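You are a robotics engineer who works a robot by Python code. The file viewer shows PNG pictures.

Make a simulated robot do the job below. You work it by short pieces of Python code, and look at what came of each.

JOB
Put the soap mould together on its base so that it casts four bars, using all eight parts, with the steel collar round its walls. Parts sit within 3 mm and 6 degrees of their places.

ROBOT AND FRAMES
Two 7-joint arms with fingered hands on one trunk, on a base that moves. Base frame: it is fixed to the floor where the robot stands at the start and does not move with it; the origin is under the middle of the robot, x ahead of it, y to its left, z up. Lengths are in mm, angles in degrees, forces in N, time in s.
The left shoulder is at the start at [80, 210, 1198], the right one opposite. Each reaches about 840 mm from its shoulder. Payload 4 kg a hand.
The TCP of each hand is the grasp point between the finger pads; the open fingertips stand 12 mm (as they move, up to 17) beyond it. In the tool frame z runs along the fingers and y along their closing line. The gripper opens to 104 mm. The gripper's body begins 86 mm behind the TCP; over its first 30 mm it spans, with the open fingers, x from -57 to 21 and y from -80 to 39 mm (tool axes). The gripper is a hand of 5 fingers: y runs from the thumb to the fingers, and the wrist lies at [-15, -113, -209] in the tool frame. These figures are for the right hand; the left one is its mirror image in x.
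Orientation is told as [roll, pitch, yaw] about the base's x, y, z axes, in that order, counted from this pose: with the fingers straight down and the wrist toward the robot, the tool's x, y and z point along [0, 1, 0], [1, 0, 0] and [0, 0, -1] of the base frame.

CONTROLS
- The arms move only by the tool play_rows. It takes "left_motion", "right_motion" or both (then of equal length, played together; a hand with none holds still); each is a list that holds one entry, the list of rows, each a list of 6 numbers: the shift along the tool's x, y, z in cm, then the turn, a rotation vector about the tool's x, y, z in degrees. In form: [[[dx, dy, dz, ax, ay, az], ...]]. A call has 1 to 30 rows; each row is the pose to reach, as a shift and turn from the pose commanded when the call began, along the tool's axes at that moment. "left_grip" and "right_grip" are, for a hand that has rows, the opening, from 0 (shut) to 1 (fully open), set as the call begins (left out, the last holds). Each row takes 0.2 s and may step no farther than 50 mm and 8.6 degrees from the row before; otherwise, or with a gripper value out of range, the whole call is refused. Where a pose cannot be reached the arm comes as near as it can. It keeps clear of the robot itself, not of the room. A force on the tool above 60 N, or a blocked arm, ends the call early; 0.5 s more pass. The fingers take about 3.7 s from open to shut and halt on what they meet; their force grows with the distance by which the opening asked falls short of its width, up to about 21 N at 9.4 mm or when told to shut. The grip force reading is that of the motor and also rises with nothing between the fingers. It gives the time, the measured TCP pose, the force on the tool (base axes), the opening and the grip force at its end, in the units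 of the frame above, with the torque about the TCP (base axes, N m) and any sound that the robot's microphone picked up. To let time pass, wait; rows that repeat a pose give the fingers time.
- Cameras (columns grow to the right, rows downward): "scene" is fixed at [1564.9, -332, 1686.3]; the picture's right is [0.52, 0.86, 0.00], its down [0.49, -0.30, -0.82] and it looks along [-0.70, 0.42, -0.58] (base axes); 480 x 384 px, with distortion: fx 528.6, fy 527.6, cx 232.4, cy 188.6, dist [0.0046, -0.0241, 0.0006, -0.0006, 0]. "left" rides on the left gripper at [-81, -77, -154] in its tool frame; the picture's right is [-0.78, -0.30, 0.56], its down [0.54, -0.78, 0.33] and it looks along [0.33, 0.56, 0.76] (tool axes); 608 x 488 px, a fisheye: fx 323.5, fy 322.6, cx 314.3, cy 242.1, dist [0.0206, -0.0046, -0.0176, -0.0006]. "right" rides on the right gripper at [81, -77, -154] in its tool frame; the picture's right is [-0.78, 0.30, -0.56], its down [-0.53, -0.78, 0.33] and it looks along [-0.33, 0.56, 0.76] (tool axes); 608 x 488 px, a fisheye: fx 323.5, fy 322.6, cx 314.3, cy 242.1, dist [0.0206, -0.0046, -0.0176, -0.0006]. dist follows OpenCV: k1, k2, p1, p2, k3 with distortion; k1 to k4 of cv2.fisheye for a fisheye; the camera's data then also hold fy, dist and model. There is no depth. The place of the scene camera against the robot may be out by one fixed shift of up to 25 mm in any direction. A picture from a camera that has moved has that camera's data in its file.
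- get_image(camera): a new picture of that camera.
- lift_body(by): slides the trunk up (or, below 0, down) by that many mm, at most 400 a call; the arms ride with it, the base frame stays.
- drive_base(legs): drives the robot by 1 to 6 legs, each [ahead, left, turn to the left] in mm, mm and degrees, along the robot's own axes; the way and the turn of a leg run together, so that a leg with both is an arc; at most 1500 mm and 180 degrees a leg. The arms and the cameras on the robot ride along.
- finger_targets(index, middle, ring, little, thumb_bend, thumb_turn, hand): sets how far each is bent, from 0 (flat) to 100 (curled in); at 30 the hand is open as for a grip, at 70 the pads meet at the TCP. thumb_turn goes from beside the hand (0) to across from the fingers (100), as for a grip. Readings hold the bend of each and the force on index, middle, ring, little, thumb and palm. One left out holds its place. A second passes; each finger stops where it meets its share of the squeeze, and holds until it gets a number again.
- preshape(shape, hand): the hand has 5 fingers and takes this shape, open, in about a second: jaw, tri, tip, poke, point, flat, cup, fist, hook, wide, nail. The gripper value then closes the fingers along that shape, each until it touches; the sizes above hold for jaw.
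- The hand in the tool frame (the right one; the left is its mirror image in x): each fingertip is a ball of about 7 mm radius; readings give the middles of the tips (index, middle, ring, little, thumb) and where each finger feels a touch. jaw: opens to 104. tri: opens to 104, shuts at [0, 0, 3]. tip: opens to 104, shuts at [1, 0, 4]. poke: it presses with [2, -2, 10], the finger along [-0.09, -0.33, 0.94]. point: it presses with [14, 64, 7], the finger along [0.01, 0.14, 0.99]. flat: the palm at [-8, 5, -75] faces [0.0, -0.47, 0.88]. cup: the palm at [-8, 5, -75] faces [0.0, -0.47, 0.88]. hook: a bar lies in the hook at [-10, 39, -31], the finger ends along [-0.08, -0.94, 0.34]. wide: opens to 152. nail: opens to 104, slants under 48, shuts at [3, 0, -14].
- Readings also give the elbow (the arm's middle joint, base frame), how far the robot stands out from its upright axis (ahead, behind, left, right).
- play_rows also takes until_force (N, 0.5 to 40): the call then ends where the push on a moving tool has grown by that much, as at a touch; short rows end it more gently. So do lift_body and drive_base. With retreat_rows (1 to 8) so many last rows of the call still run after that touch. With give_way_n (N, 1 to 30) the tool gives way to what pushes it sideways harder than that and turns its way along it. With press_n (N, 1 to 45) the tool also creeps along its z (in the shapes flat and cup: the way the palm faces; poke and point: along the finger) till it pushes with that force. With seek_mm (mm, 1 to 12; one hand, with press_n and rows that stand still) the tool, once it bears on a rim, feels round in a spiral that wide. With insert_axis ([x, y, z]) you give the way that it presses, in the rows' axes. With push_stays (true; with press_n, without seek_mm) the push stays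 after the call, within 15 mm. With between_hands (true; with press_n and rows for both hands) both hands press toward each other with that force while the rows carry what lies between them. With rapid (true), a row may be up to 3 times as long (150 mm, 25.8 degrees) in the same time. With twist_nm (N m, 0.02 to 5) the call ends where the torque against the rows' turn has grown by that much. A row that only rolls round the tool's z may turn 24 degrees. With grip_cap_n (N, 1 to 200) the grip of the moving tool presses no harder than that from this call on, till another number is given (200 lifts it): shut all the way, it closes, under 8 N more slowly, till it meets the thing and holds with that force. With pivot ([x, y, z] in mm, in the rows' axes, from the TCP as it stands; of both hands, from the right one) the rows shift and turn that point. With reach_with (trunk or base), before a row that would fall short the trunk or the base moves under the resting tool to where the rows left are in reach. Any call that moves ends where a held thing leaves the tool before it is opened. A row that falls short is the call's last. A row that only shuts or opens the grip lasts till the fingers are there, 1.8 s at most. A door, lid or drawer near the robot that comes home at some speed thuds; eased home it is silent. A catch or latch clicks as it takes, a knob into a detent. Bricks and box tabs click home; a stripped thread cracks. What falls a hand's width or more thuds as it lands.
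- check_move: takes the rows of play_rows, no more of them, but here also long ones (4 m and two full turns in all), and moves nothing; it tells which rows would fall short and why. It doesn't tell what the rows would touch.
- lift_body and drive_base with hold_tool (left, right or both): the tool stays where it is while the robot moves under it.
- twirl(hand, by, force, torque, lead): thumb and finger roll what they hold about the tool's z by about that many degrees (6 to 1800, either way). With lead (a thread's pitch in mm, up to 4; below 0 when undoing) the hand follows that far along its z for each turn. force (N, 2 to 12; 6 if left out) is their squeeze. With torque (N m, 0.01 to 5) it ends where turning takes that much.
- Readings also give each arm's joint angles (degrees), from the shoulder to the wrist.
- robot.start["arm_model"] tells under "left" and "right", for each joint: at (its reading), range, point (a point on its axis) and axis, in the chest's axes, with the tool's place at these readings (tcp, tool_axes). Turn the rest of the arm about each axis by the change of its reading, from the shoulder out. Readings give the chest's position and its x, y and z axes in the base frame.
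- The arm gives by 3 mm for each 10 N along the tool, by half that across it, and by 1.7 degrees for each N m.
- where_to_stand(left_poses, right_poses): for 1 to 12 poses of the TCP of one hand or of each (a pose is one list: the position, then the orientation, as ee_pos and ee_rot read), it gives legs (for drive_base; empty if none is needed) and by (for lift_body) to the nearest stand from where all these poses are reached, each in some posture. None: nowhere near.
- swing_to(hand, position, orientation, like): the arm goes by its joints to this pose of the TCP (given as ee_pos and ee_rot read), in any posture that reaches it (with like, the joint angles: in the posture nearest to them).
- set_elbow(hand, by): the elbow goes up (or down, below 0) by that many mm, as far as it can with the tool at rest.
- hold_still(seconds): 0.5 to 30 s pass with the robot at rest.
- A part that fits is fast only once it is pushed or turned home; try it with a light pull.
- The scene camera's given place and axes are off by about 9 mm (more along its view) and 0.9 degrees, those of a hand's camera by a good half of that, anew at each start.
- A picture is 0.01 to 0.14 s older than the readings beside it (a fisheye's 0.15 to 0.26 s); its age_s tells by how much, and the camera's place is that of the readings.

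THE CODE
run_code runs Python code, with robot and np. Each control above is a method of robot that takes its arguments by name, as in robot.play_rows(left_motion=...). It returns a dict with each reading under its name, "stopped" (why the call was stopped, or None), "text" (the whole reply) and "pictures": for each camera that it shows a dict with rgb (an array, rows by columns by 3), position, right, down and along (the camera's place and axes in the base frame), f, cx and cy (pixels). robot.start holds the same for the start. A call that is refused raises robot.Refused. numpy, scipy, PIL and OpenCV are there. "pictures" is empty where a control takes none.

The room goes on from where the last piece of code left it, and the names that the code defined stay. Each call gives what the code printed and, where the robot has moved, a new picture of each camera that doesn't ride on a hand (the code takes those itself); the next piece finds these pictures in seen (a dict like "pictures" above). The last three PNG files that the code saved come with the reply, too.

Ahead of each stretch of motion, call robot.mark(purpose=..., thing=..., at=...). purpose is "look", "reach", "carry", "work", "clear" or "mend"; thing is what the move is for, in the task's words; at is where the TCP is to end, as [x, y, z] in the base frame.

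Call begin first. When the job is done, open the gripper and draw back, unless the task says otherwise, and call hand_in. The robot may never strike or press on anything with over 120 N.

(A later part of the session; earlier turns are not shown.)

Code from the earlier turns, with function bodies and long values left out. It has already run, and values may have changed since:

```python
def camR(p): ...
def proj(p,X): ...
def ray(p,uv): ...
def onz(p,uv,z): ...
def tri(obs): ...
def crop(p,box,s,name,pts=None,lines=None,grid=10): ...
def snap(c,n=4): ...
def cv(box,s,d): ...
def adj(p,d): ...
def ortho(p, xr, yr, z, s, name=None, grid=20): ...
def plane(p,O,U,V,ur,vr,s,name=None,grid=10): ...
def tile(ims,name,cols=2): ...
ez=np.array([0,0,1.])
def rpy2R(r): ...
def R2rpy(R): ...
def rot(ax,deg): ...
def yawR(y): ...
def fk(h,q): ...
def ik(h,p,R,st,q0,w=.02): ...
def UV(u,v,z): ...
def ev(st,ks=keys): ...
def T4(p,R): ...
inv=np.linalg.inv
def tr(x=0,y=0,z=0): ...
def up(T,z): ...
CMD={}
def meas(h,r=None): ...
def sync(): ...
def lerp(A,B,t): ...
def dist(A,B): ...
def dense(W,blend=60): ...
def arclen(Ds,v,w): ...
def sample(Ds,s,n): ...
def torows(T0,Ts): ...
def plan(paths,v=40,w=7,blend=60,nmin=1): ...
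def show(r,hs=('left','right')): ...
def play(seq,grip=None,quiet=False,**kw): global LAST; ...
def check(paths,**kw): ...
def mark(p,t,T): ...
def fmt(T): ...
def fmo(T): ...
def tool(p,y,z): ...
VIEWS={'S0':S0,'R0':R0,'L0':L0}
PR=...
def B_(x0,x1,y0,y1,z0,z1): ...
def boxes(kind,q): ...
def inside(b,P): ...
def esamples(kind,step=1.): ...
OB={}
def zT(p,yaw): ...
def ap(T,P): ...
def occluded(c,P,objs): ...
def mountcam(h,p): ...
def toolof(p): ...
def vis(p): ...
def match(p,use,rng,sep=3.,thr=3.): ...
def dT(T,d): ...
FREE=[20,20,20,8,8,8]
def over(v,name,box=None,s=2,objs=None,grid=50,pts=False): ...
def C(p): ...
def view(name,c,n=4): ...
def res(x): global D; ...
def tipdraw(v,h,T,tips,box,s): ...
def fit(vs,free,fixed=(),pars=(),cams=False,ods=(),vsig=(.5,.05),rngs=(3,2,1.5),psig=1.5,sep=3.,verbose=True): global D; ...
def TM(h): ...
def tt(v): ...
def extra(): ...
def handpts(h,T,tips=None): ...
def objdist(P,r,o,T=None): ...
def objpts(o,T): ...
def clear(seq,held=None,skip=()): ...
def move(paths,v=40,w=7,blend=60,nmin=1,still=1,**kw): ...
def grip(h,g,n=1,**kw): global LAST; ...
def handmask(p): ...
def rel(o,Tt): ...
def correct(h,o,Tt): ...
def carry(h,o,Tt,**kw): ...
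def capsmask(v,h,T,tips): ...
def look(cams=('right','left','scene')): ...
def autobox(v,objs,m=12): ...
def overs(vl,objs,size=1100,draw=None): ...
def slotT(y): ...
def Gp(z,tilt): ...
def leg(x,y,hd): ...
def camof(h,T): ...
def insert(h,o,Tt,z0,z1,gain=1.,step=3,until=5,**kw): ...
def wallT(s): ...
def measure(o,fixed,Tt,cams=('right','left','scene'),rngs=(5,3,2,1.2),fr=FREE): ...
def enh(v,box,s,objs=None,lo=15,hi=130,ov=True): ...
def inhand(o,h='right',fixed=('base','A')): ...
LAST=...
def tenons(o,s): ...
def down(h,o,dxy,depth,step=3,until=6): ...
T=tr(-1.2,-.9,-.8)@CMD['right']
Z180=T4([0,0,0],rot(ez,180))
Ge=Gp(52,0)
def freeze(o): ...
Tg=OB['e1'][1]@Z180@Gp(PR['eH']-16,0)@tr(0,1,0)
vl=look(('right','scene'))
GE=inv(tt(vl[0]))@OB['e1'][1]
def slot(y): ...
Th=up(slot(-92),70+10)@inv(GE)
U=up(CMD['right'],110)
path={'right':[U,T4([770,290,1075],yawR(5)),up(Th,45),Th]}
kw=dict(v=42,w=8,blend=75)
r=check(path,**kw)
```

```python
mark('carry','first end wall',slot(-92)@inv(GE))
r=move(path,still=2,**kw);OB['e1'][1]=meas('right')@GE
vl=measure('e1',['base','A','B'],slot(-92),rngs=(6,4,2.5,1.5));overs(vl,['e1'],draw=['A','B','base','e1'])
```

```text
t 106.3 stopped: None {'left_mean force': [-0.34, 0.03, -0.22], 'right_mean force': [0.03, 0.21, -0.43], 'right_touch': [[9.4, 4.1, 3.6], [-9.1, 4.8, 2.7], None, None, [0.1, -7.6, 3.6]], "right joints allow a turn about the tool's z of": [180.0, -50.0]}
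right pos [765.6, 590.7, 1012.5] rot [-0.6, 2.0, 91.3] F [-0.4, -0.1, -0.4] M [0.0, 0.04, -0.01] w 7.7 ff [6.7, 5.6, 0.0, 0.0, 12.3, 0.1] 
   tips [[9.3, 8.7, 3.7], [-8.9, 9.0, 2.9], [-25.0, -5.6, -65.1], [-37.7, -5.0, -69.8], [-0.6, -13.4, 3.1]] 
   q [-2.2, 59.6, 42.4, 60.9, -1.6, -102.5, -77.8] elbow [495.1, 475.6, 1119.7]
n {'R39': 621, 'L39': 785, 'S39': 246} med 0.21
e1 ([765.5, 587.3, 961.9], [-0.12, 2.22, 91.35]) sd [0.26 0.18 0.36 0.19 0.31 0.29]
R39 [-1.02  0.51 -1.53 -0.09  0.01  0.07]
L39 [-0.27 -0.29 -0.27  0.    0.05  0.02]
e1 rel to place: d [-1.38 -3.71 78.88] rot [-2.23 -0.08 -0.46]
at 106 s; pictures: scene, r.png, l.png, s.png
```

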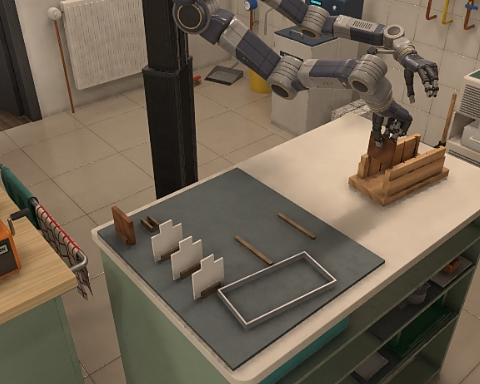

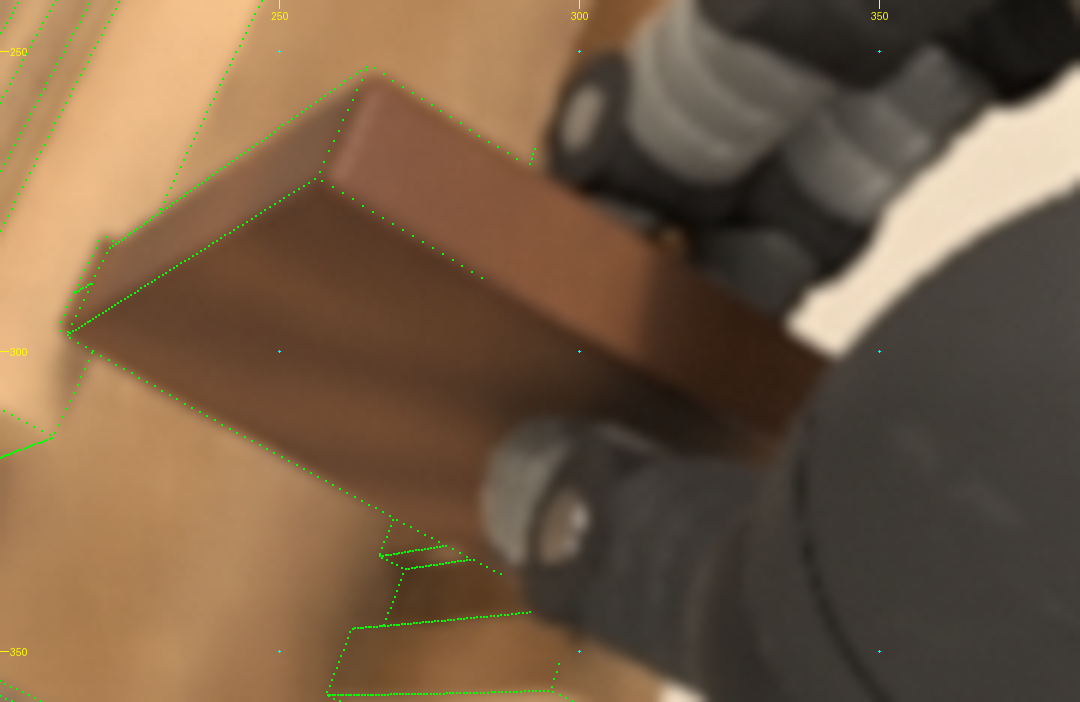

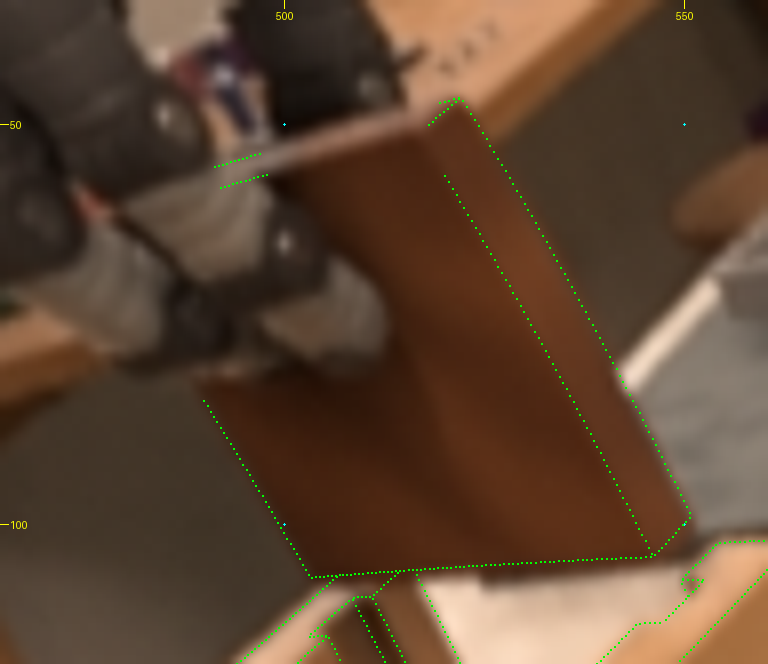

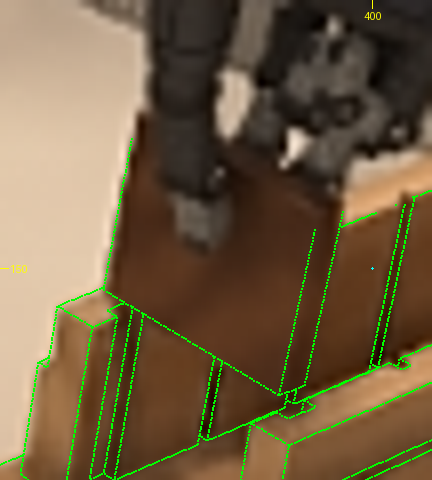

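```python
PR['eH']=70;OB['e1'][1]=dT(OB['e1'][1],np.array([.8,1,-3,0,0,0]))
fit(vl,{'e1':FREE},fixed=['base','A','B'],rngs=(3,2,1.2),pars=['eH','eW','eT','ew','ep','gd'],psig=.7);rel('e1',slot(-92))
ims=[enh(vl[0],(200,240,310,360),7,lo=0,hi=230),enh(vl[0],(200,240,310,360),7,lo=0,hi=230,ov=False)];tile(ims,'r.png')
ims=[enh(vl[1],(475,40,570,125),8,lo=0,hi=200),enh(vl[1],(475,40,570,125),8,lo=0,hi=200,ov=False),enh(vl[2],(355,122,408,172),14,lo=0,hi=200),enh(vl[2],(355,122,408,172),14,lo=0,hi=200,ov=False)];tile(ims,'l.png')
```

```text
n {'R39': 606, 'L39': 753, 'S39': 247} med 0.2
e1 ([764.8, 588.0, 958.7], [0.98, 1.2, 91.58]) sd [0.34 0.21 0.36 0.26 0.25 0.36]
eH=70.19(0.55), eW=78.26(0.52), eT=11.26(0.17), ew=12.97(0.41), ep=92.11(0.21), gd=4.76(0.31)
R39 [-1.03  0.51 -1.54 -0.08  0.02  0.07]
L39 [-0.27 -0.28 -0.28 -0.    0.05  0.01]
e1 rel to place: d [-2.13 -2.96 75.73] rot [-1.18  1.   -0.25]
at 106 s; pictures: r.png, t.png, l.png
```

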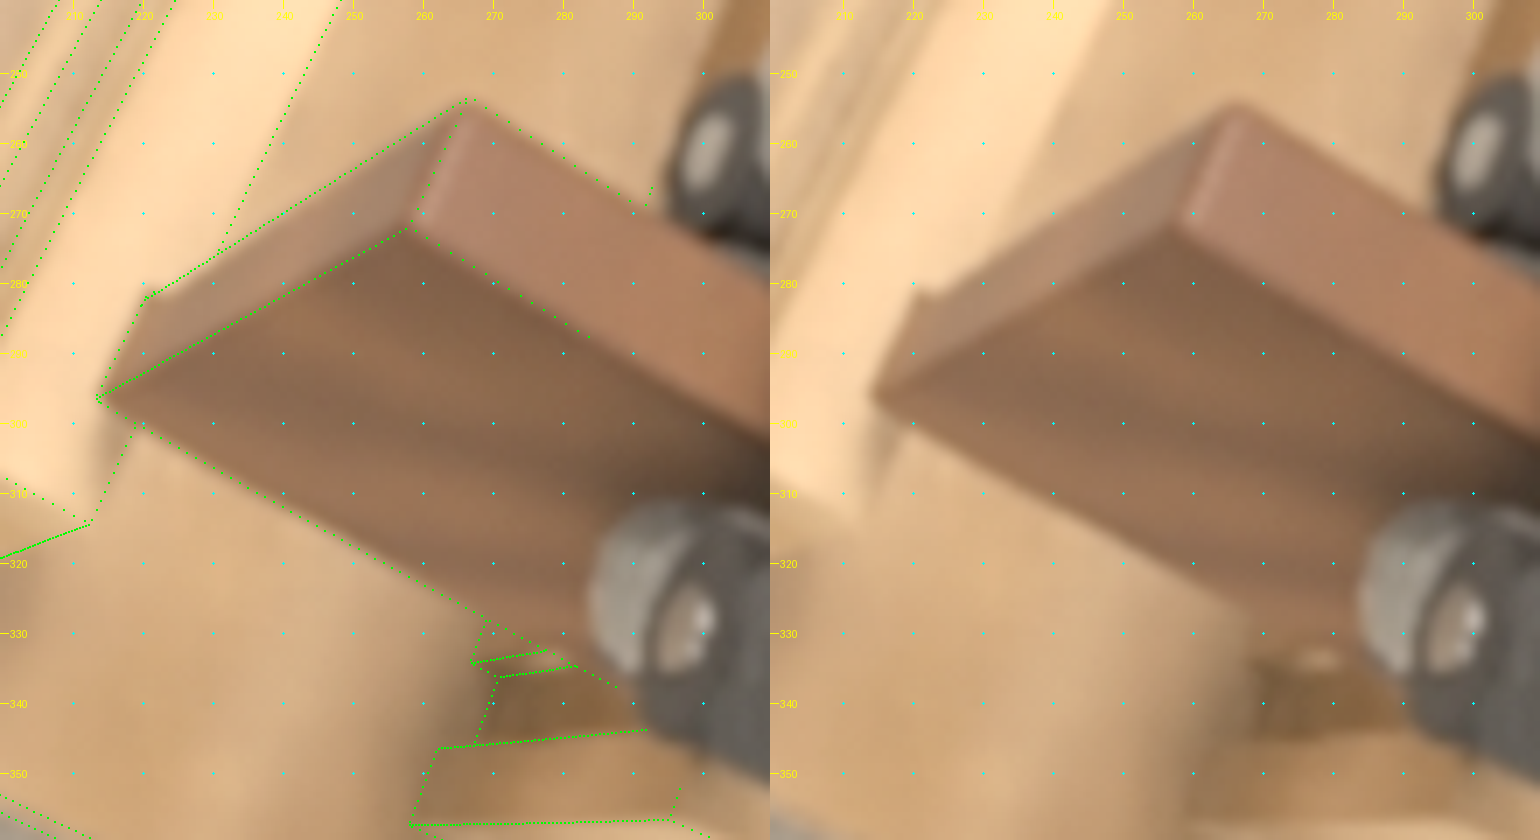

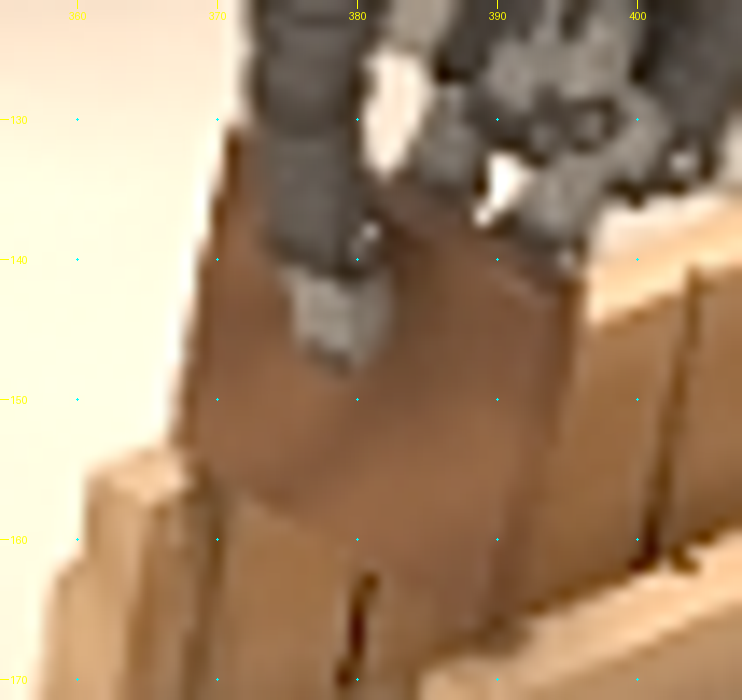

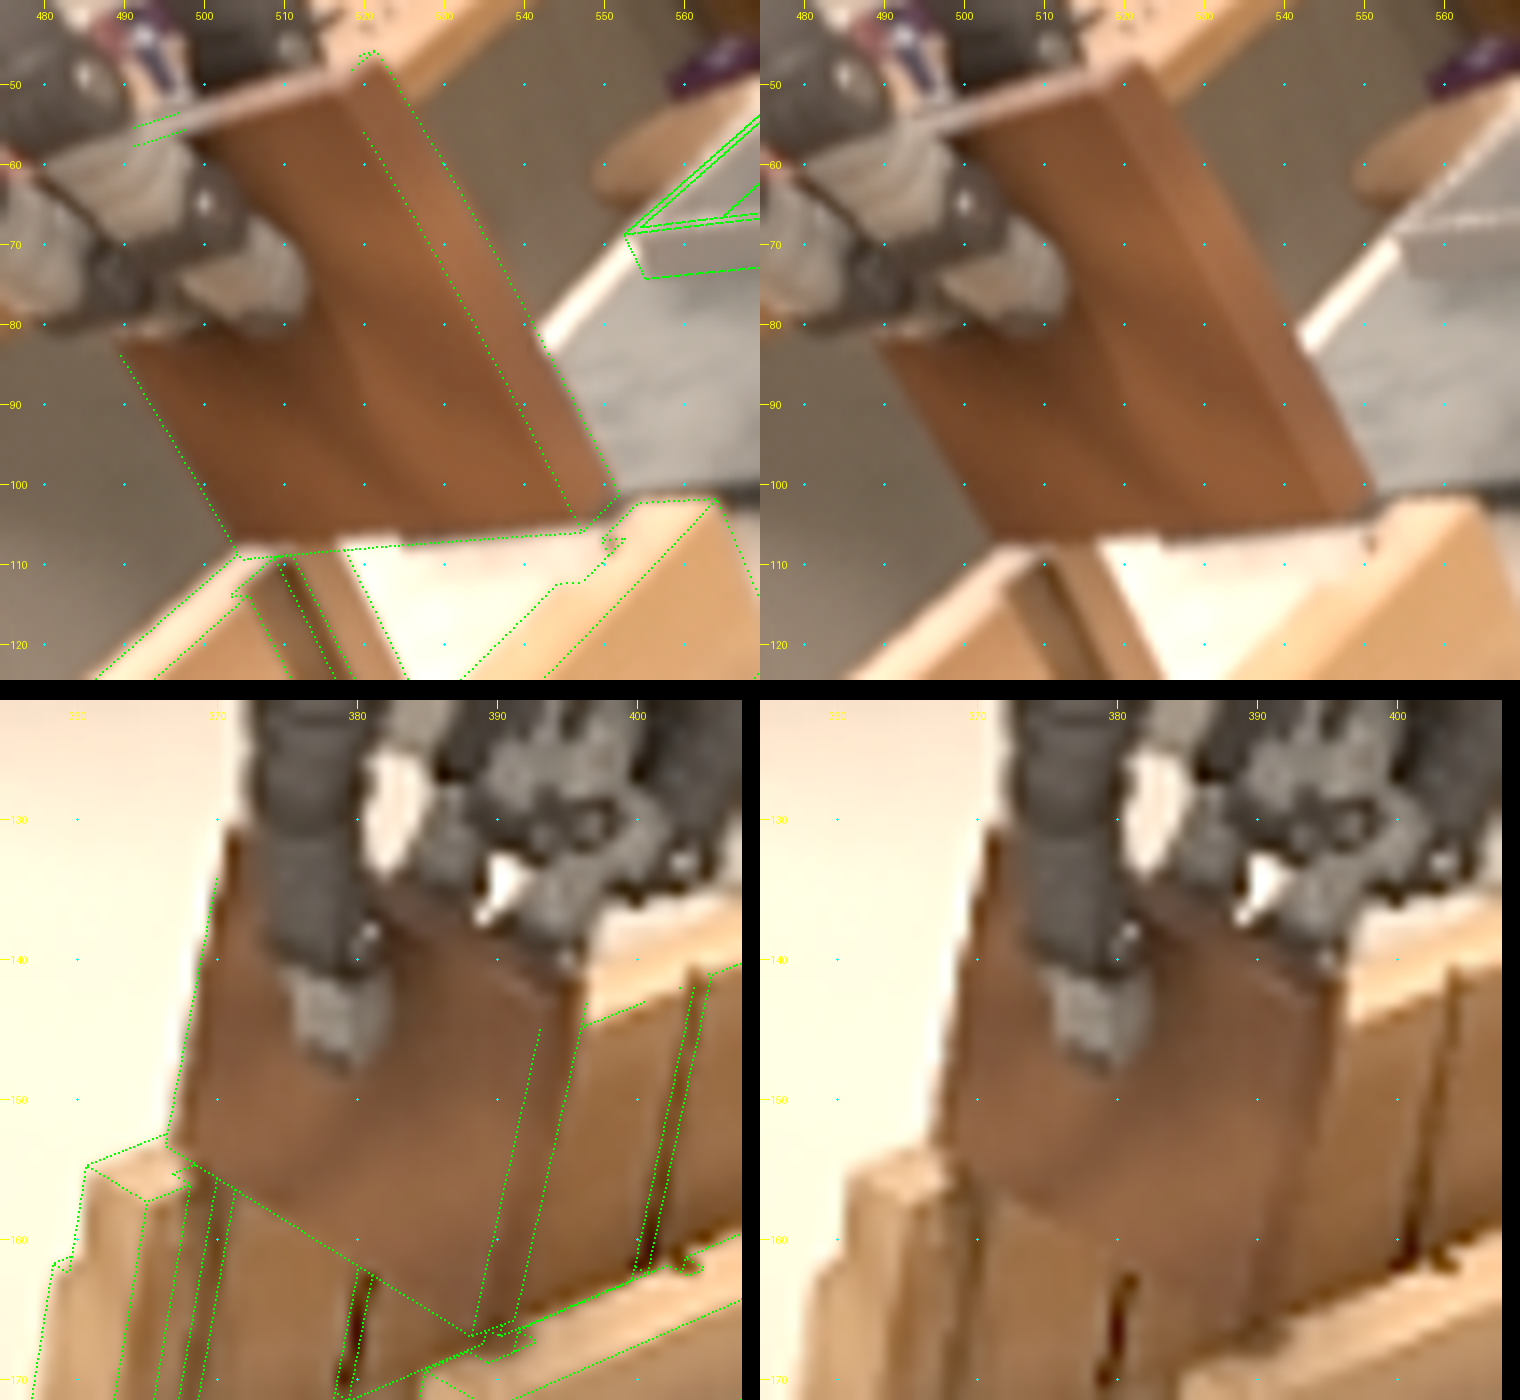

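```python
VIEWS[vl[1]]['polys'].append([(523,101),(556,99),(556,108),(523,111)])
PR.update(eH=68,eT=11.5,gd=5,ep=92,ew=12.9);OB['e1'][1]=dT(OB['e1'][1],np.array([.4,0,2.3,0,-.5,0]))
fit(vl,{'e1':FREE},fixed=['base','A','B'],rngs=(2,1.2,1.2),pars=['eH','eW','eT'],psig=.7);rel('e1',slot(-92))
fit(vl+['R35','R36','L36','S36'][1:],{'e1':FREE,'A':[1,1,.3,.1,.4,.5],'B':[1,1,.3,.1,.4,.5]},fixed=['base'],rngs=(1.2,1.2),pars=['eH','eW','eT','H'],psig=.5);rel('e1',slot(-92));rel('A',wallT(1));rel('B',wallT(-1))
ims=[enh(vl[0],(200,240,310,360),6,lo=0,hi=230),enh(vl[1],(475,40,570,125),8,lo=0,hi=200),enh(vl[2],(355,122,408,172),14,lo=0,hi=200)];tile(ims,'t.png')
over(vl[0],'r.png',(100,60,400,400),4)
```

```text
n {'R39': 581, 'L39': 741, 'S39': 250} med 0.19
e1 ([765.2, 587.6, 960.6], [0.61, 1.72, 91.68]) sd [0.36 0.24 0.64 0.27 0.28 0.4 ]
eH=68.27(0.61), eW=78.11(0.55), eT=11.44(0.17)
R39 [-1.11  0.53 -1.47 -0.09  0.03  0.07]
L39 [-0.25 -0.29 -0.19 -0.    0.05  0.01]
e1 rel to place: d [-1.7  -3.37 77.57] rot [-1.71  0.64 -0.15]
n {'R39': 571, 'L39': 754, 'S39': 246, 'R36': 860, 'L36': 577, 'S36': 226} med 0.18
e1 ([765.3, 587.7, 960.3], [0.62, 1.67, 91.71]) sd [0.33 0.24 0.59 0.24 0.28 0.37]
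A ([798.4, 684.1, 883.2], [90.53, -0.1, -87.36]) sd [0.14 0.1  0.14 0.06 0.12 0.07]
B ([727.4, 681.7, 882.9], [90.31, 0.13, 92.49]) sd [0.13 0.11 0.14 0.06 0.1  0.05]
eH=68.40(0.46), eW=78.02(0.43), eT=11.43(0.16), H=69.94(0.11)
R39 [-0.99  0.69 -1.18 -0.04 -0.    0.02]
L39 [-0.08 -0.19  0.07 -0.    0.04  0.  ]
R36 [-0.15  0.51  0.98  0.08  0.04 -0.08]
L36 [-0.1  -0.25 -0.3   0.01  0.02  0.05]
e1 rel to place: d [-1.73 -3.36 77.32] rot [-1.66  0.65 -0.21]
A rel to place: d [ 0.4  -0.33  0.22] rot [-0.1  -0.53  0.09]
B rel to place: d [-0.07  0.42 -0.09] rot [-0.12  0.31 -0.06]
at 106 s; pictures: t.png, r.png
```

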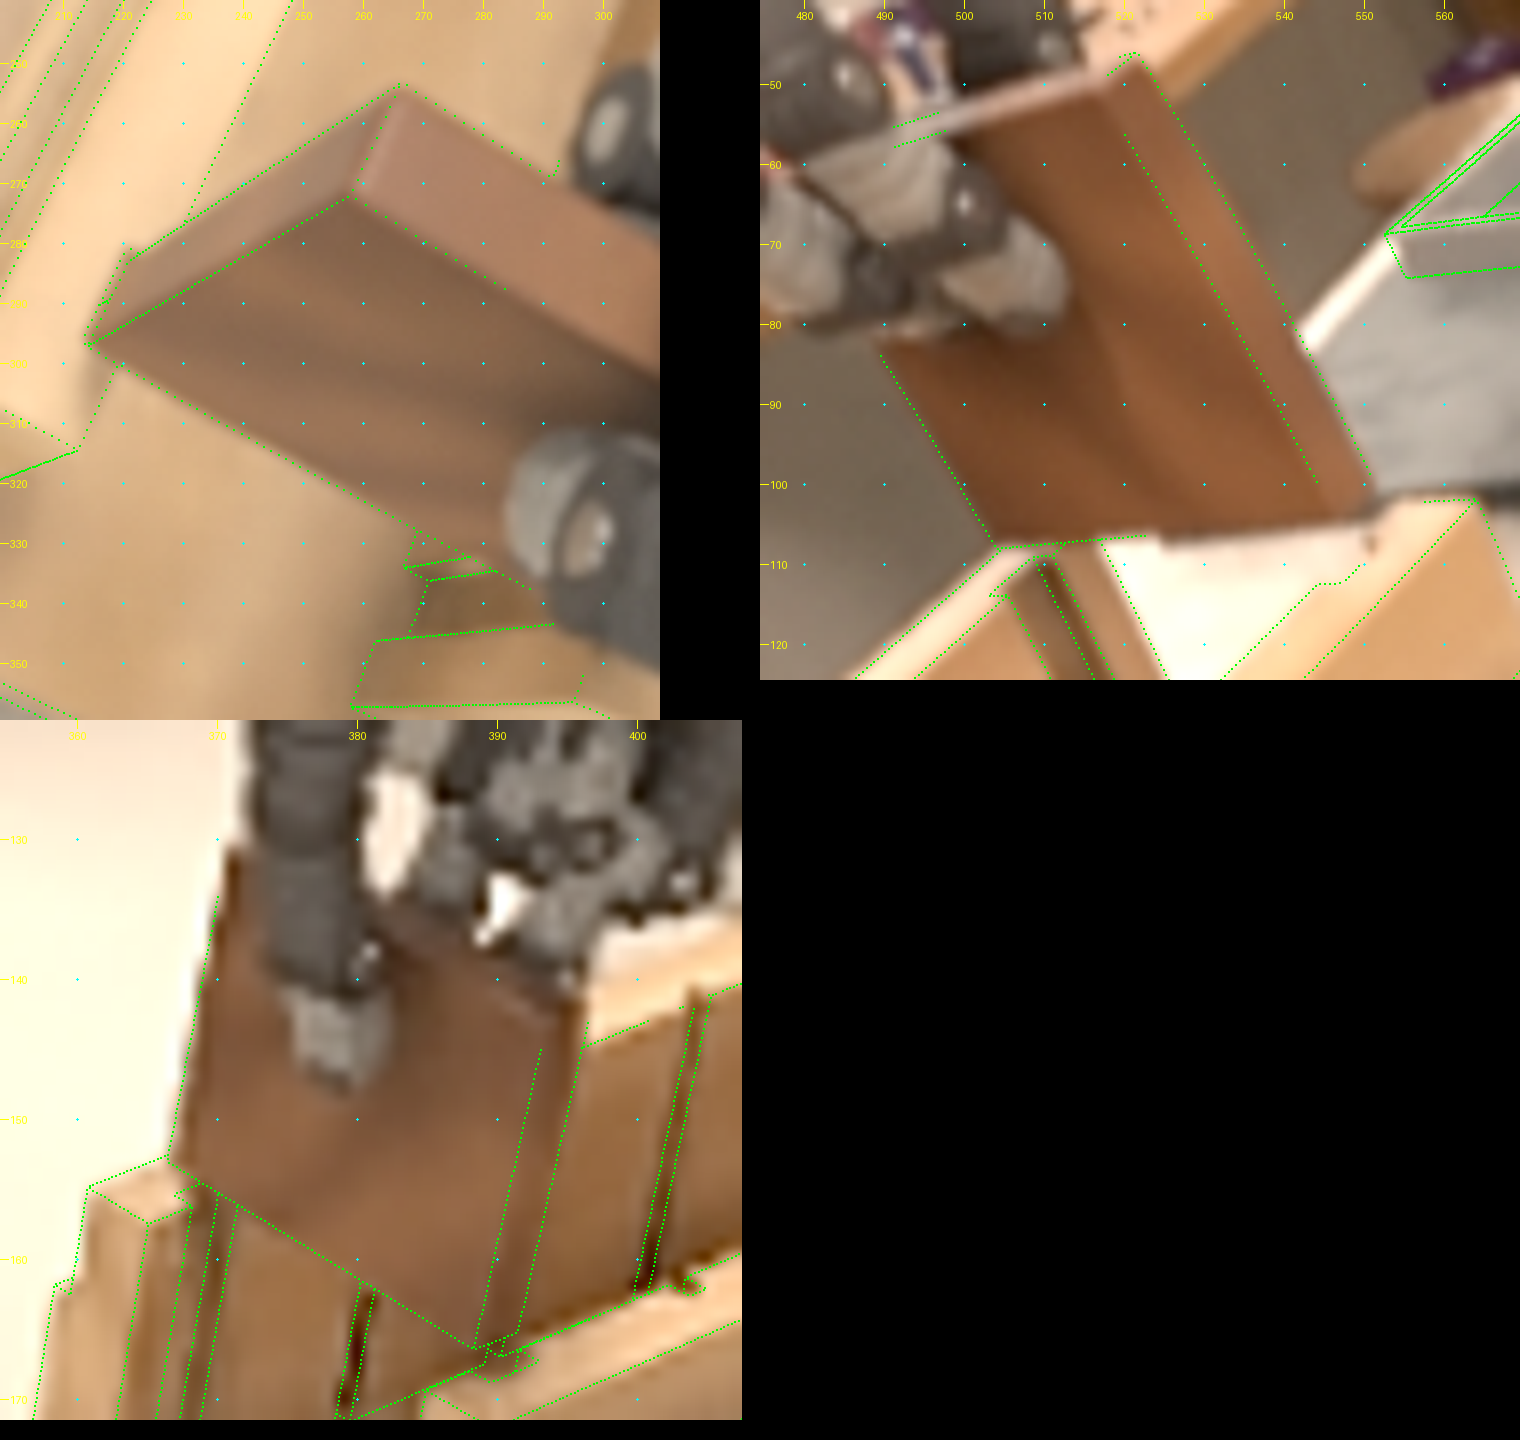

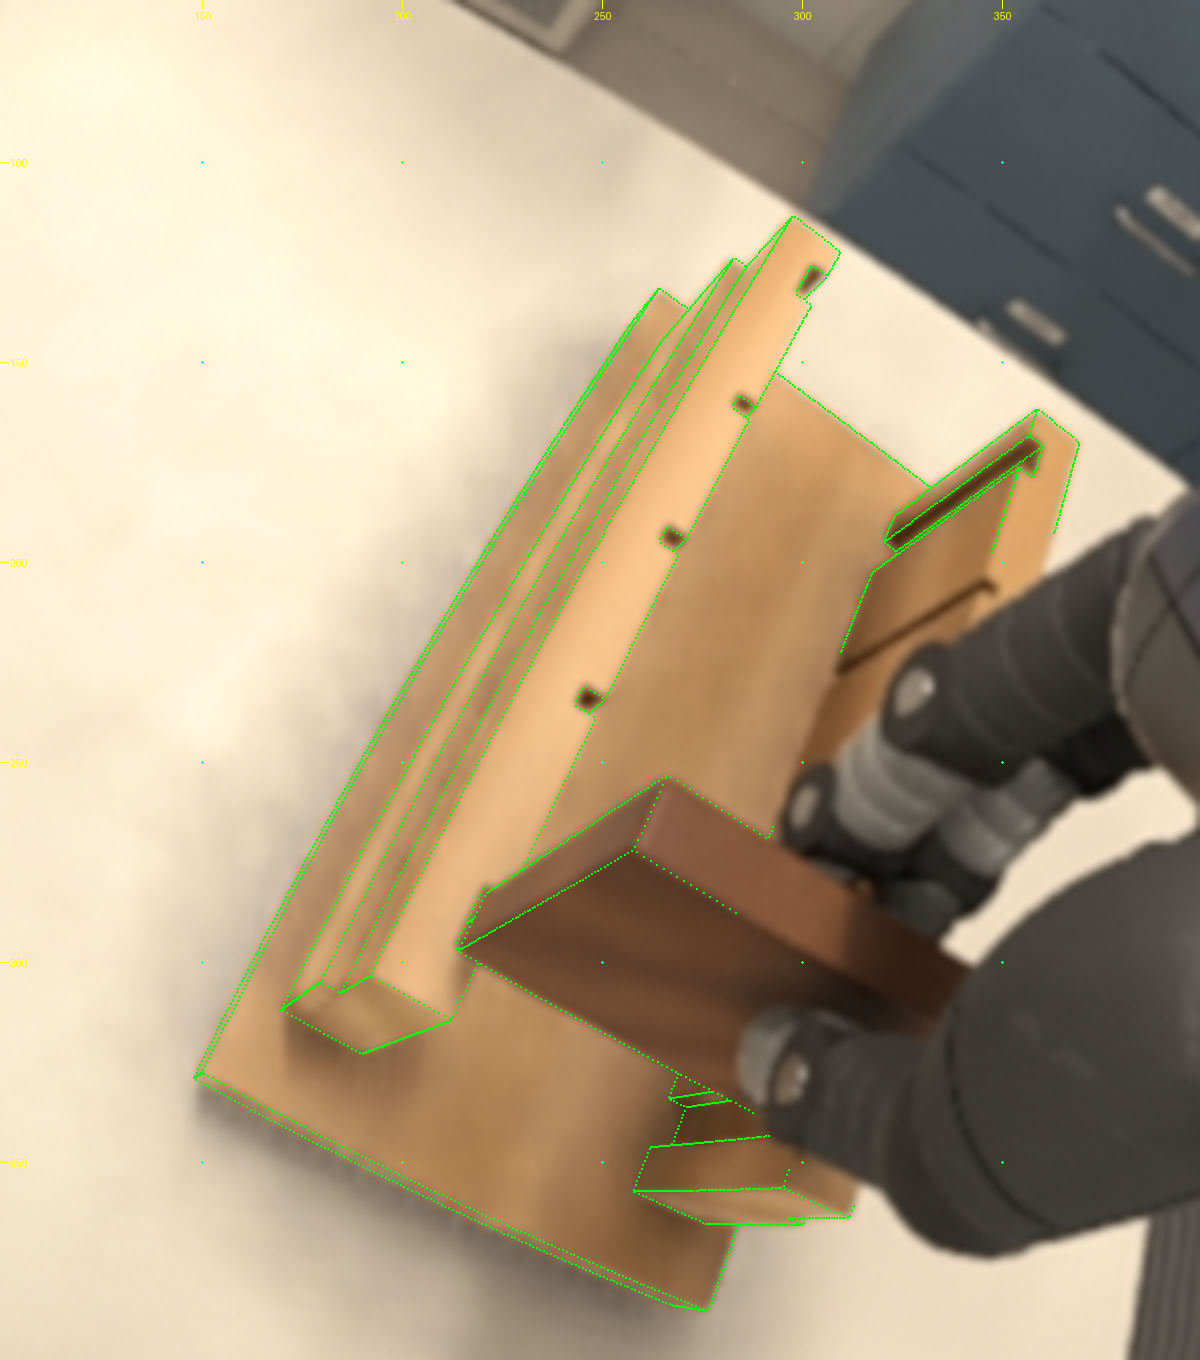

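```python
def corners(o,Tt,w=39):
    Bi=inv(OB['base'][1]);E=np.array([ap(Bi,ap(OB[o][1],P))-ap(Bi,ap(Tt,P)) for P in np.array([[0,w,0.],[0,-w,0.]])]);print('  corners near,far',E.round(2).tolist());return E
r=carry('right','e1',up(slot(-92),72.5),v=4,w=1.5,still=2)
_look=look
def look(cams=('right','left','scene')):
    vl=_look(cams)
    for v in vl:
        if v[0]=='L' and MATMASK: VIEWS[v]['polys'].append([(523,104),(608,96),(608,103),(523,109.5)])
    return vl
MATMASK=True
vl=measure('e1',['base','A','B'],slot(-92),rngs=(3,2,1.2));E=corners('e1',slot(-92))
ims=[enh(vl[0],(200,240,310,360),6,lo=0,hi=230),enh(vl[1],(475,40,570,125),8,lo=0,hi=200),enh(vl[0],(200,240,310,360),6,lo=0,hi=230,ov=False),enh(vl[1],(475,40,570,125),8,lo=0,hi=200,ov=False)];tile(ims,'t.png')
```

```text
t 107.1 stopped: None {'left_mean force': [-0.04, -0.31, 0.02], 'right_mean force': [-0.04, -0.02, -0.48], 'right_touch': [[9.1, 3.0, 4.2], [-8.9, 4.6, 2.9], None, None, [-0.2, -8.3, 2.8]], "right joints allow a turn about the tool's z of": [180.0, -50.0]}
right pos [767.2, 591.3, 1007.6] rot [-1.1, 0.3, 91.7] F [-0.3, 0.9, -0.6] M [-0.02, -0.01, -0.01] w 7.7 ff [6.6, 5.8, 0.1, 0.0, 12.2, 0.0] 
   tips [[9.3, 8.7, 3.7], [-8.9, 9.0, 2.9], [-25.0, -5.6, -65.1], [-37.7, -5.0, -69.8], [-0.6, -13.4, 3.1]] 
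   q [-2.0, 58.9, 43.2, 60.7, -0.2, -101.5, -79.1] elbow [496.3, 474.1, 1115.5]
n {'R40': 681, 'L40': 744, 'S40': 232} med 0.2
e1 ([768.0, 589.6, 954.6], [0.08, 0.37, 92.29]) sd [0.25 0.17 0.3  0.18 0.25 0.34]
R40 [-0.48  0.97 -0.78 -0.12 -0.02  0.02]
L40 [ 0.01 -0.37  0.13 -0.01  0.03  0.02]
e1 rel to place: d [ 1.01 -1.58 71.66] rot [-0.36  0.09  0.37]
  corners near,far [[1.01, -1.83, 71.72], [1.01, -1.32, 71.6]]
at 107 s; pictures: scene, t.png
```

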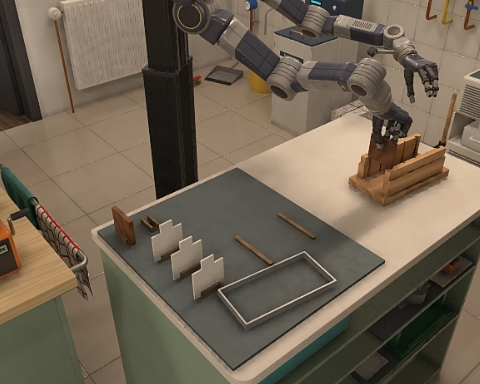

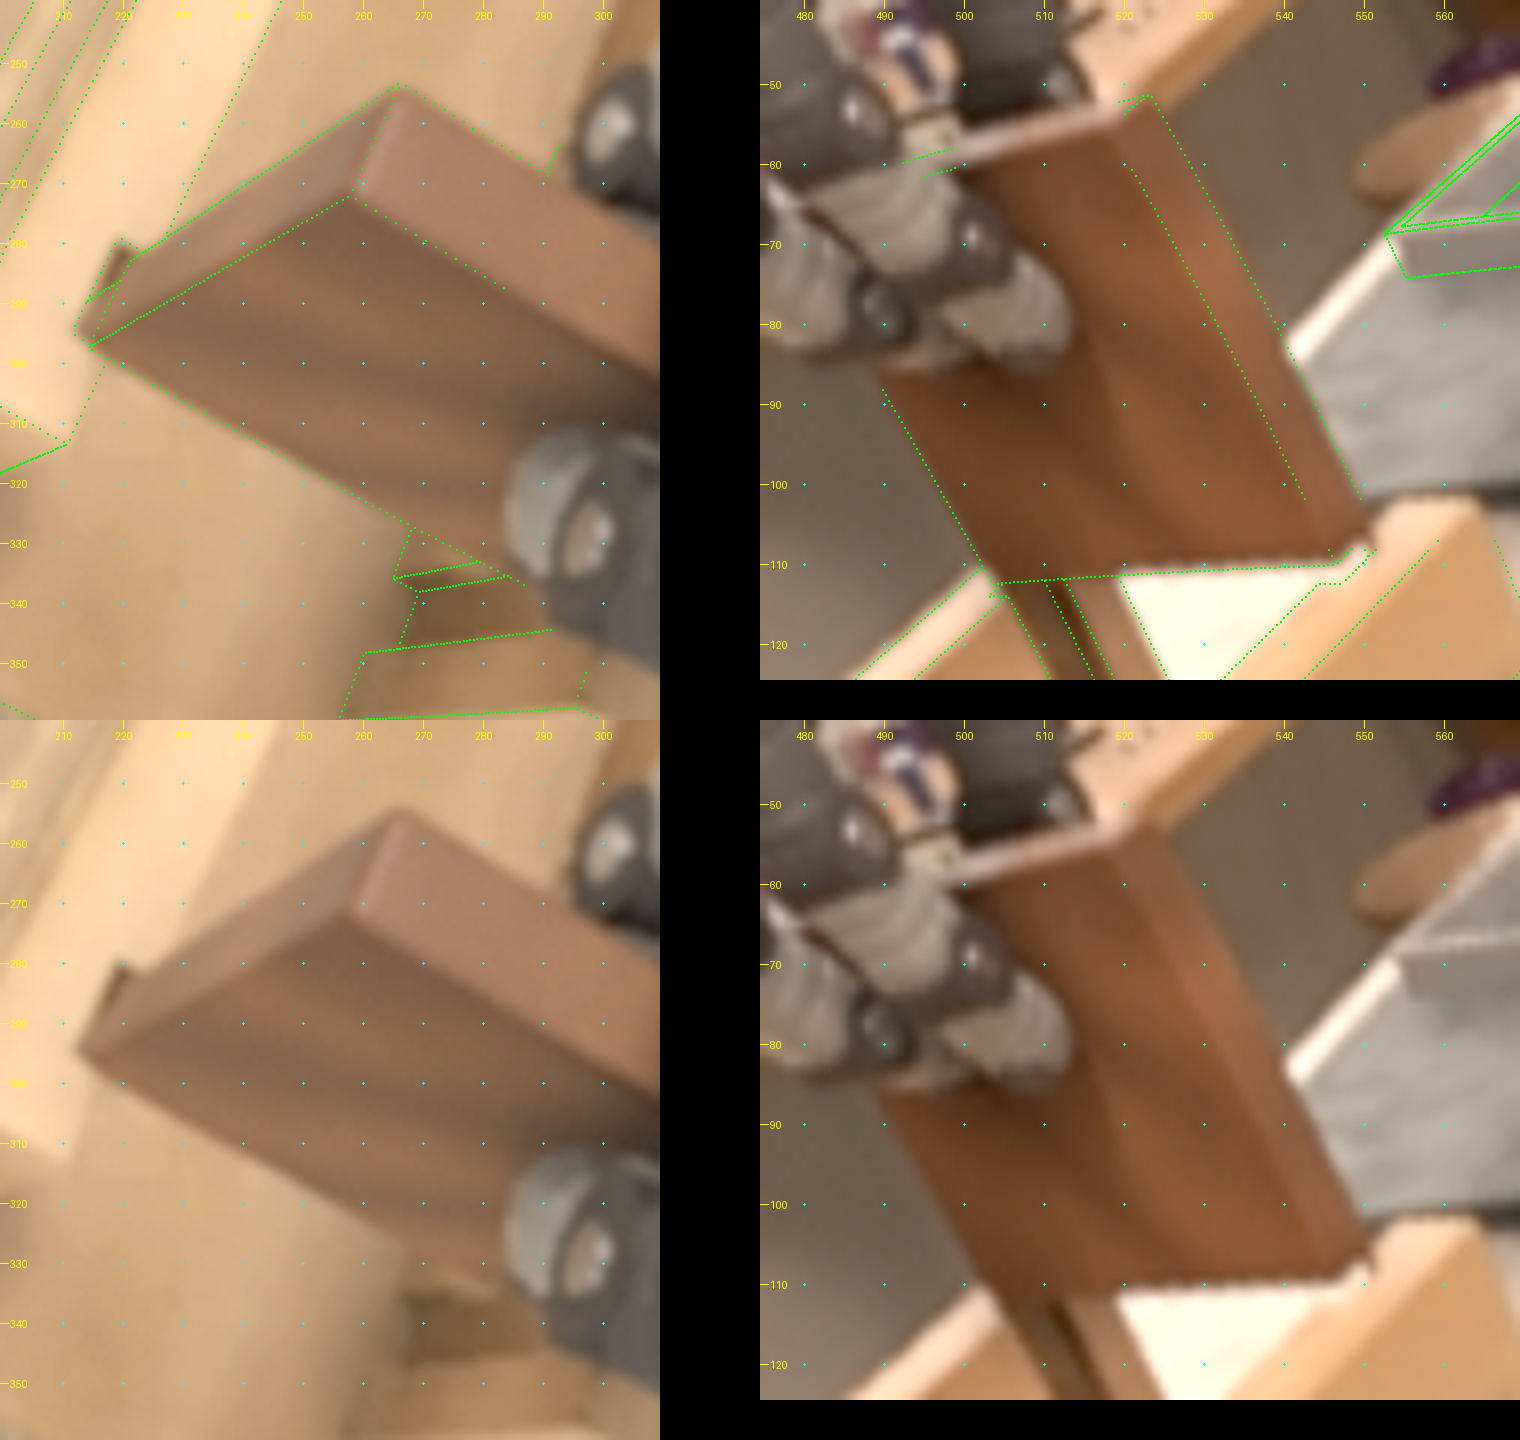

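```python
def shift(h,o,d,yaw=0,n=3):
    T0=CMD[h].copy();T=correct(h,o,dT(OB[o][1],np.r_[OB['base'][1][:3,:3]@np.array(d,float),0,0,yaw]));r=play({h:[T]*n},quiet=True);OB[o][1]=T@inv(T0)@OB[o][1];print('F',r.get(h+'_mean force'),r['stopped']);return r
m=E.mean(0);r=shift('right','e1',[-m[0],-m[1],0])
vl=measure('e1',['base','A','B'],slot(-92),rngs=(3,2,1.2));E=corners('e1',slot(-92));m=E.mean(0)
if np.abs(E[:,:2]).max()<.9:
    r=down('right','e1',-m[:2]*(np.abs(m[:2])>.25),12,step=3,until=4)
    vl=measure('e1',['base','A','B'],slot(-92),rngs=(3,2,1.2));E=corners('e1',slot(-92))
overs(vl[:2],['e1'],draw=['A','B','base','e1'])
```

```text
F [-0.09, -0.01, -0.62] None
n {'R41': 638, 'L41': 734, 'S41': 239} med 0.18
e1 ([766.7, 592.4, 954.6], [0.14, 0.2, 92.07]) sd [0.22 0.18 0.32 0.18 0.24 0.33]
R41 [-0.11  1.17 -1.17 -0.06  0.03 -0.01]
L41 [-0.11 -0.21  0.03 -0.01  0.03  0.01]
e1 rel to place: d [-0.13  1.29 71.57] rot [-0.2   0.15  0.16]
  corners near,far [[-0.13, 1.18, 71.67], [-0.13, 1.4, 71.47]]
at 108 s; pictures: scene, r.png, l.png
```

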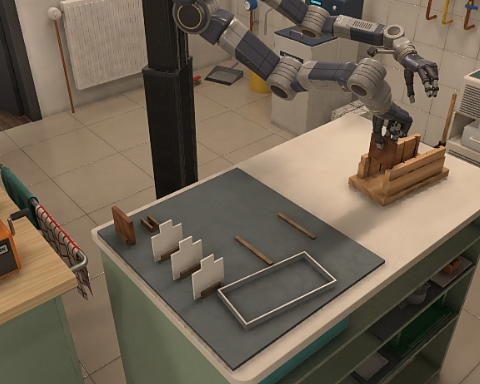

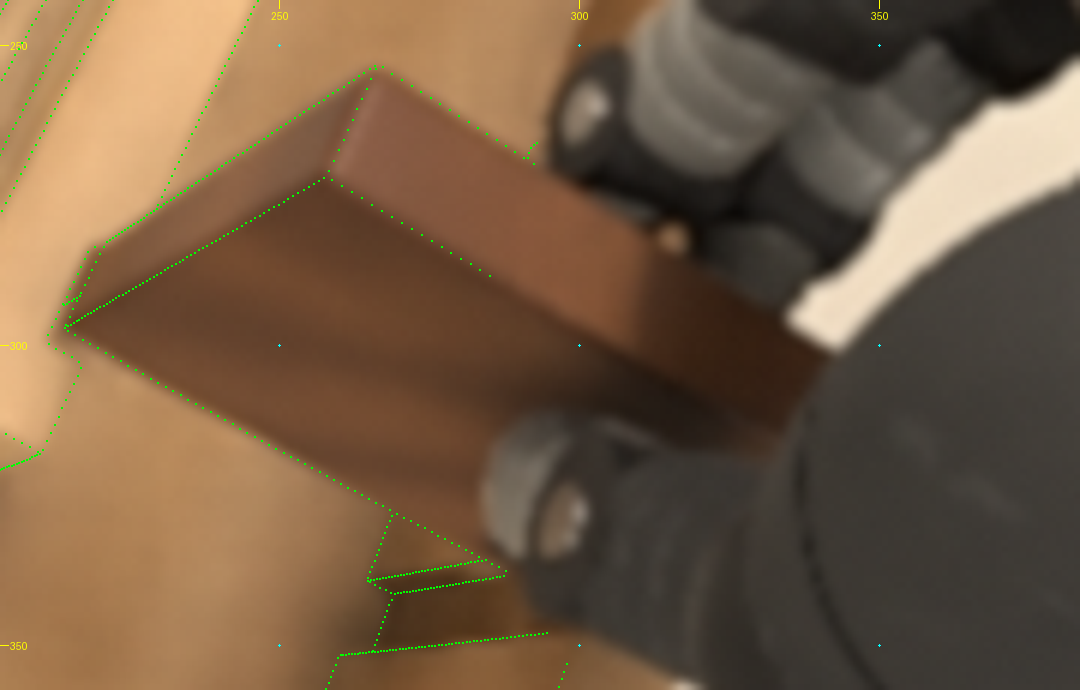

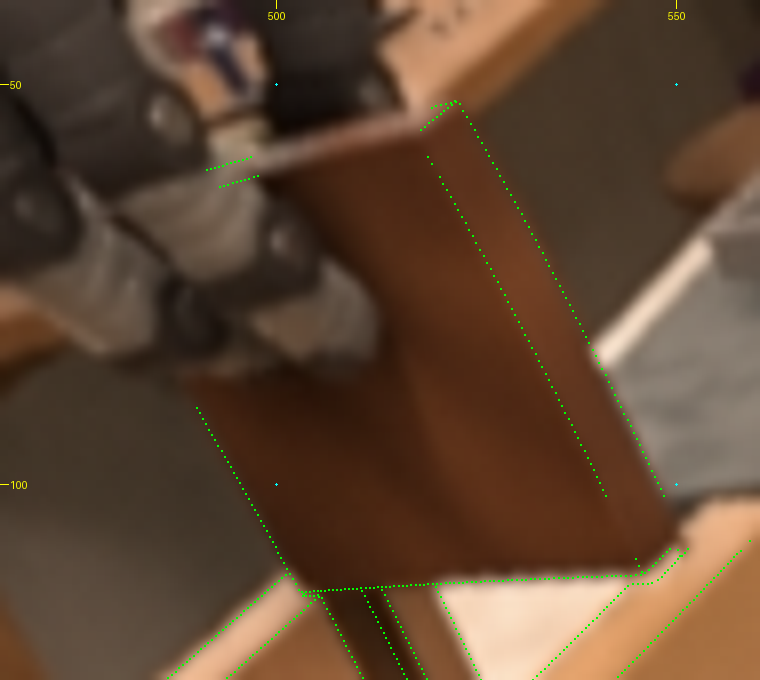

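```python
print(fmt(tt('R40')),fmt(tt('R41')))
r=shift('right','e1',[0,-1.0,0])
vl=measure('e1',['base','A','B'],slot(-92),rngs=(3,2,1.2));E=corners('e1',slot(-92));m=E.mean(0);print(fmt(tt(vl[0])))
if np.abs(E[:,:2]).max()<.7:
    r=down('right','e1',(0,0),12,step=3,until=4)
    vl=measure('e1',['base','A','B'],slot(-92),rngs=(3,2,1.2));E=corners('e1',slot(-92));print(fmt(tt(vl[0])))
overs(vl[:2],['e1'],draw=['A','B','base','e1'])
```

```text
([768.3, 590.6, 1006.9], [-1.2, 0.6, 91.6]) ([767.0, 593.3, 1006.8], [-1.2, 0.5, 91.6])
F [-0.06, -0.01, -0.14] None
n {'R42': 683, 'L42': 742, 'S42': 241} med 0.19
e1 ([766.7, 592.2, 954.8], [0.21, -1.52, 91.09]) sd [0.24 0.19 0.34 0.17 0.26 0.34]
R42 [-1.49  1.03 -2.18 -0.09  0.04  0.03]
L42 [-0.03 -0.3   0.05 -0.01  0.03  0.01]
e1 rel to place: d [-0.12  1.05 71.84] rot [ 1.52  0.19 -0.82]
  corners near,far [[-0.11, 1.6, 71.98], [-0.13, 0.49, 71.69]]
([767.5, 592.2, 1006.9], [-1.1, 0.4, 91.6])
at 109 s; pictures: scene, r.png, l.png
```

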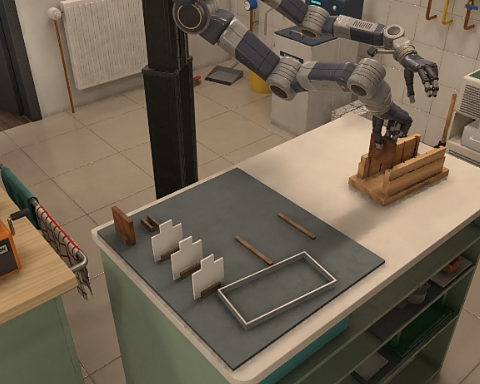

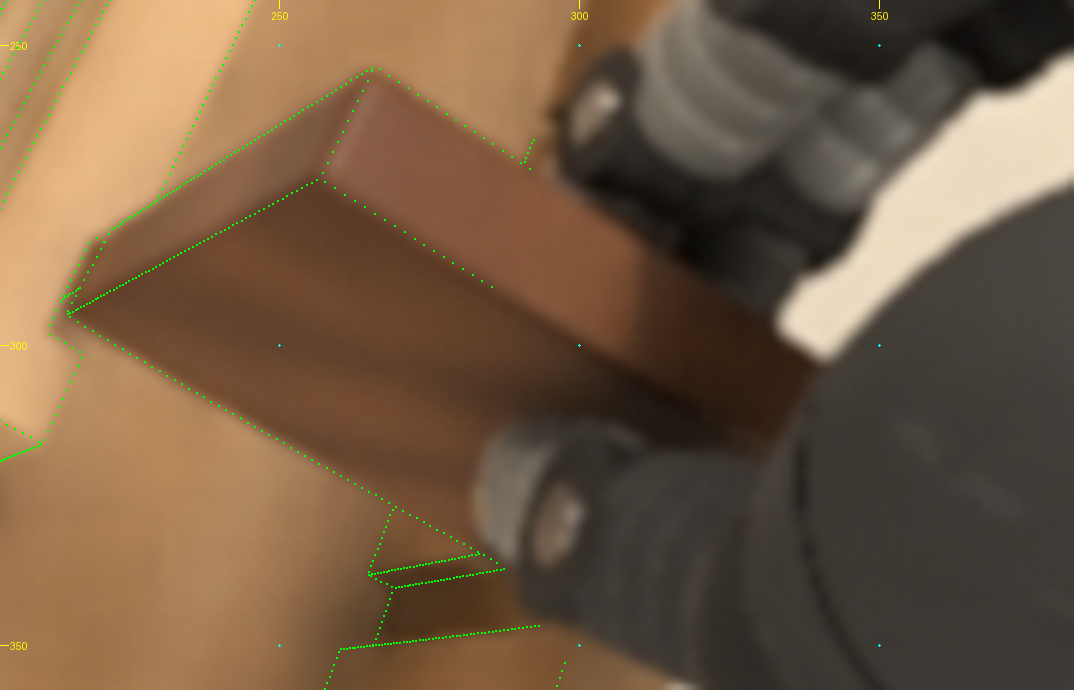

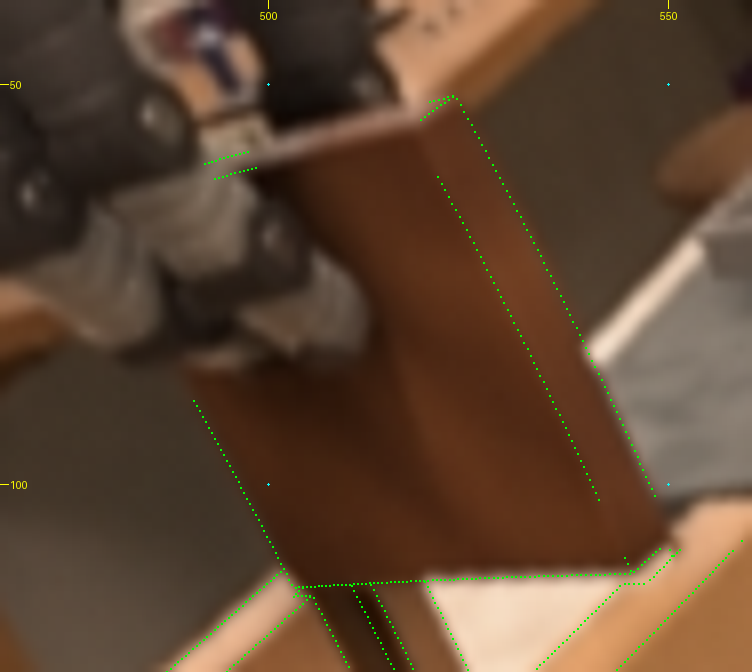

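```python
print(LAST['right_finger forces'],LAST['right_fingertips'],LAST['right_bend'])
r=shift('right','e1',[0,-1.0,-.5],yaw=.8)
vl=measure('e1',['base','A','B'],slot(-92),rngs=(3,2,1.2));E=corners('e1',slot(-92));m=E.mean(0);print(fmt(tt(vl[0])),LAST['right_finger forces'])
if np.abs(E[:,:2]).max()<.7:
    r=down('right','e1',(0,0),12,step=3,until=4)
    vl=measure('e1',['base','A','B'],slot(-92),rngs=(3,2,1.2));E=corners('e1',slot(-92));print(fmt(tt(vl[0])))
overs(vl[:2],['e1'],draw=['A','B','base','e1'])
```

```text
[6.7, 6.3, 0.0, 0.0, 13.0, 0.0] [[7.8, 7.2, 4.4], [-7.6, 8.2, 3.1], [-24.9, -4.4, -64.2], [-36.5, -4.9, -70.8], [-0.6, -13.4, 3.1]] [69.0, 70.0, 100.0, 100.0, 65.0, 100.0]
F [-0.25, 0.25, -0.42] None
n {'R43': 684, 'L43': 740, 'S43': 240} med 0.2
e1 ([766.9, 592.1, 953.9], [-0.62, -2.43, 93.8]) sd [0.26 0.19 0.33 0.18 0.26 0.38]
R43 [-1.03  1.71 -1.08 -0.07  0.02  0.03]
L43 [-0.03 -0.27  0.12 -0.01  0.03  0.  ]
e1 rel to place: d [6.00e-02 9.70e-01 7.09e+01] rot [ 2.44 -0.6   1.87]
  corners near,far [[0.07, -0.3, 70.48], [0.05, 2.23, 71.32]]
([767.4, 591.2, 1006.0], [-1.2, 0.6, 92.1]) [6.9, 5.9, 0.1, 0.0, 12.8, 0.0]
at 109 s; pictures: scene, r.png, l.png
```

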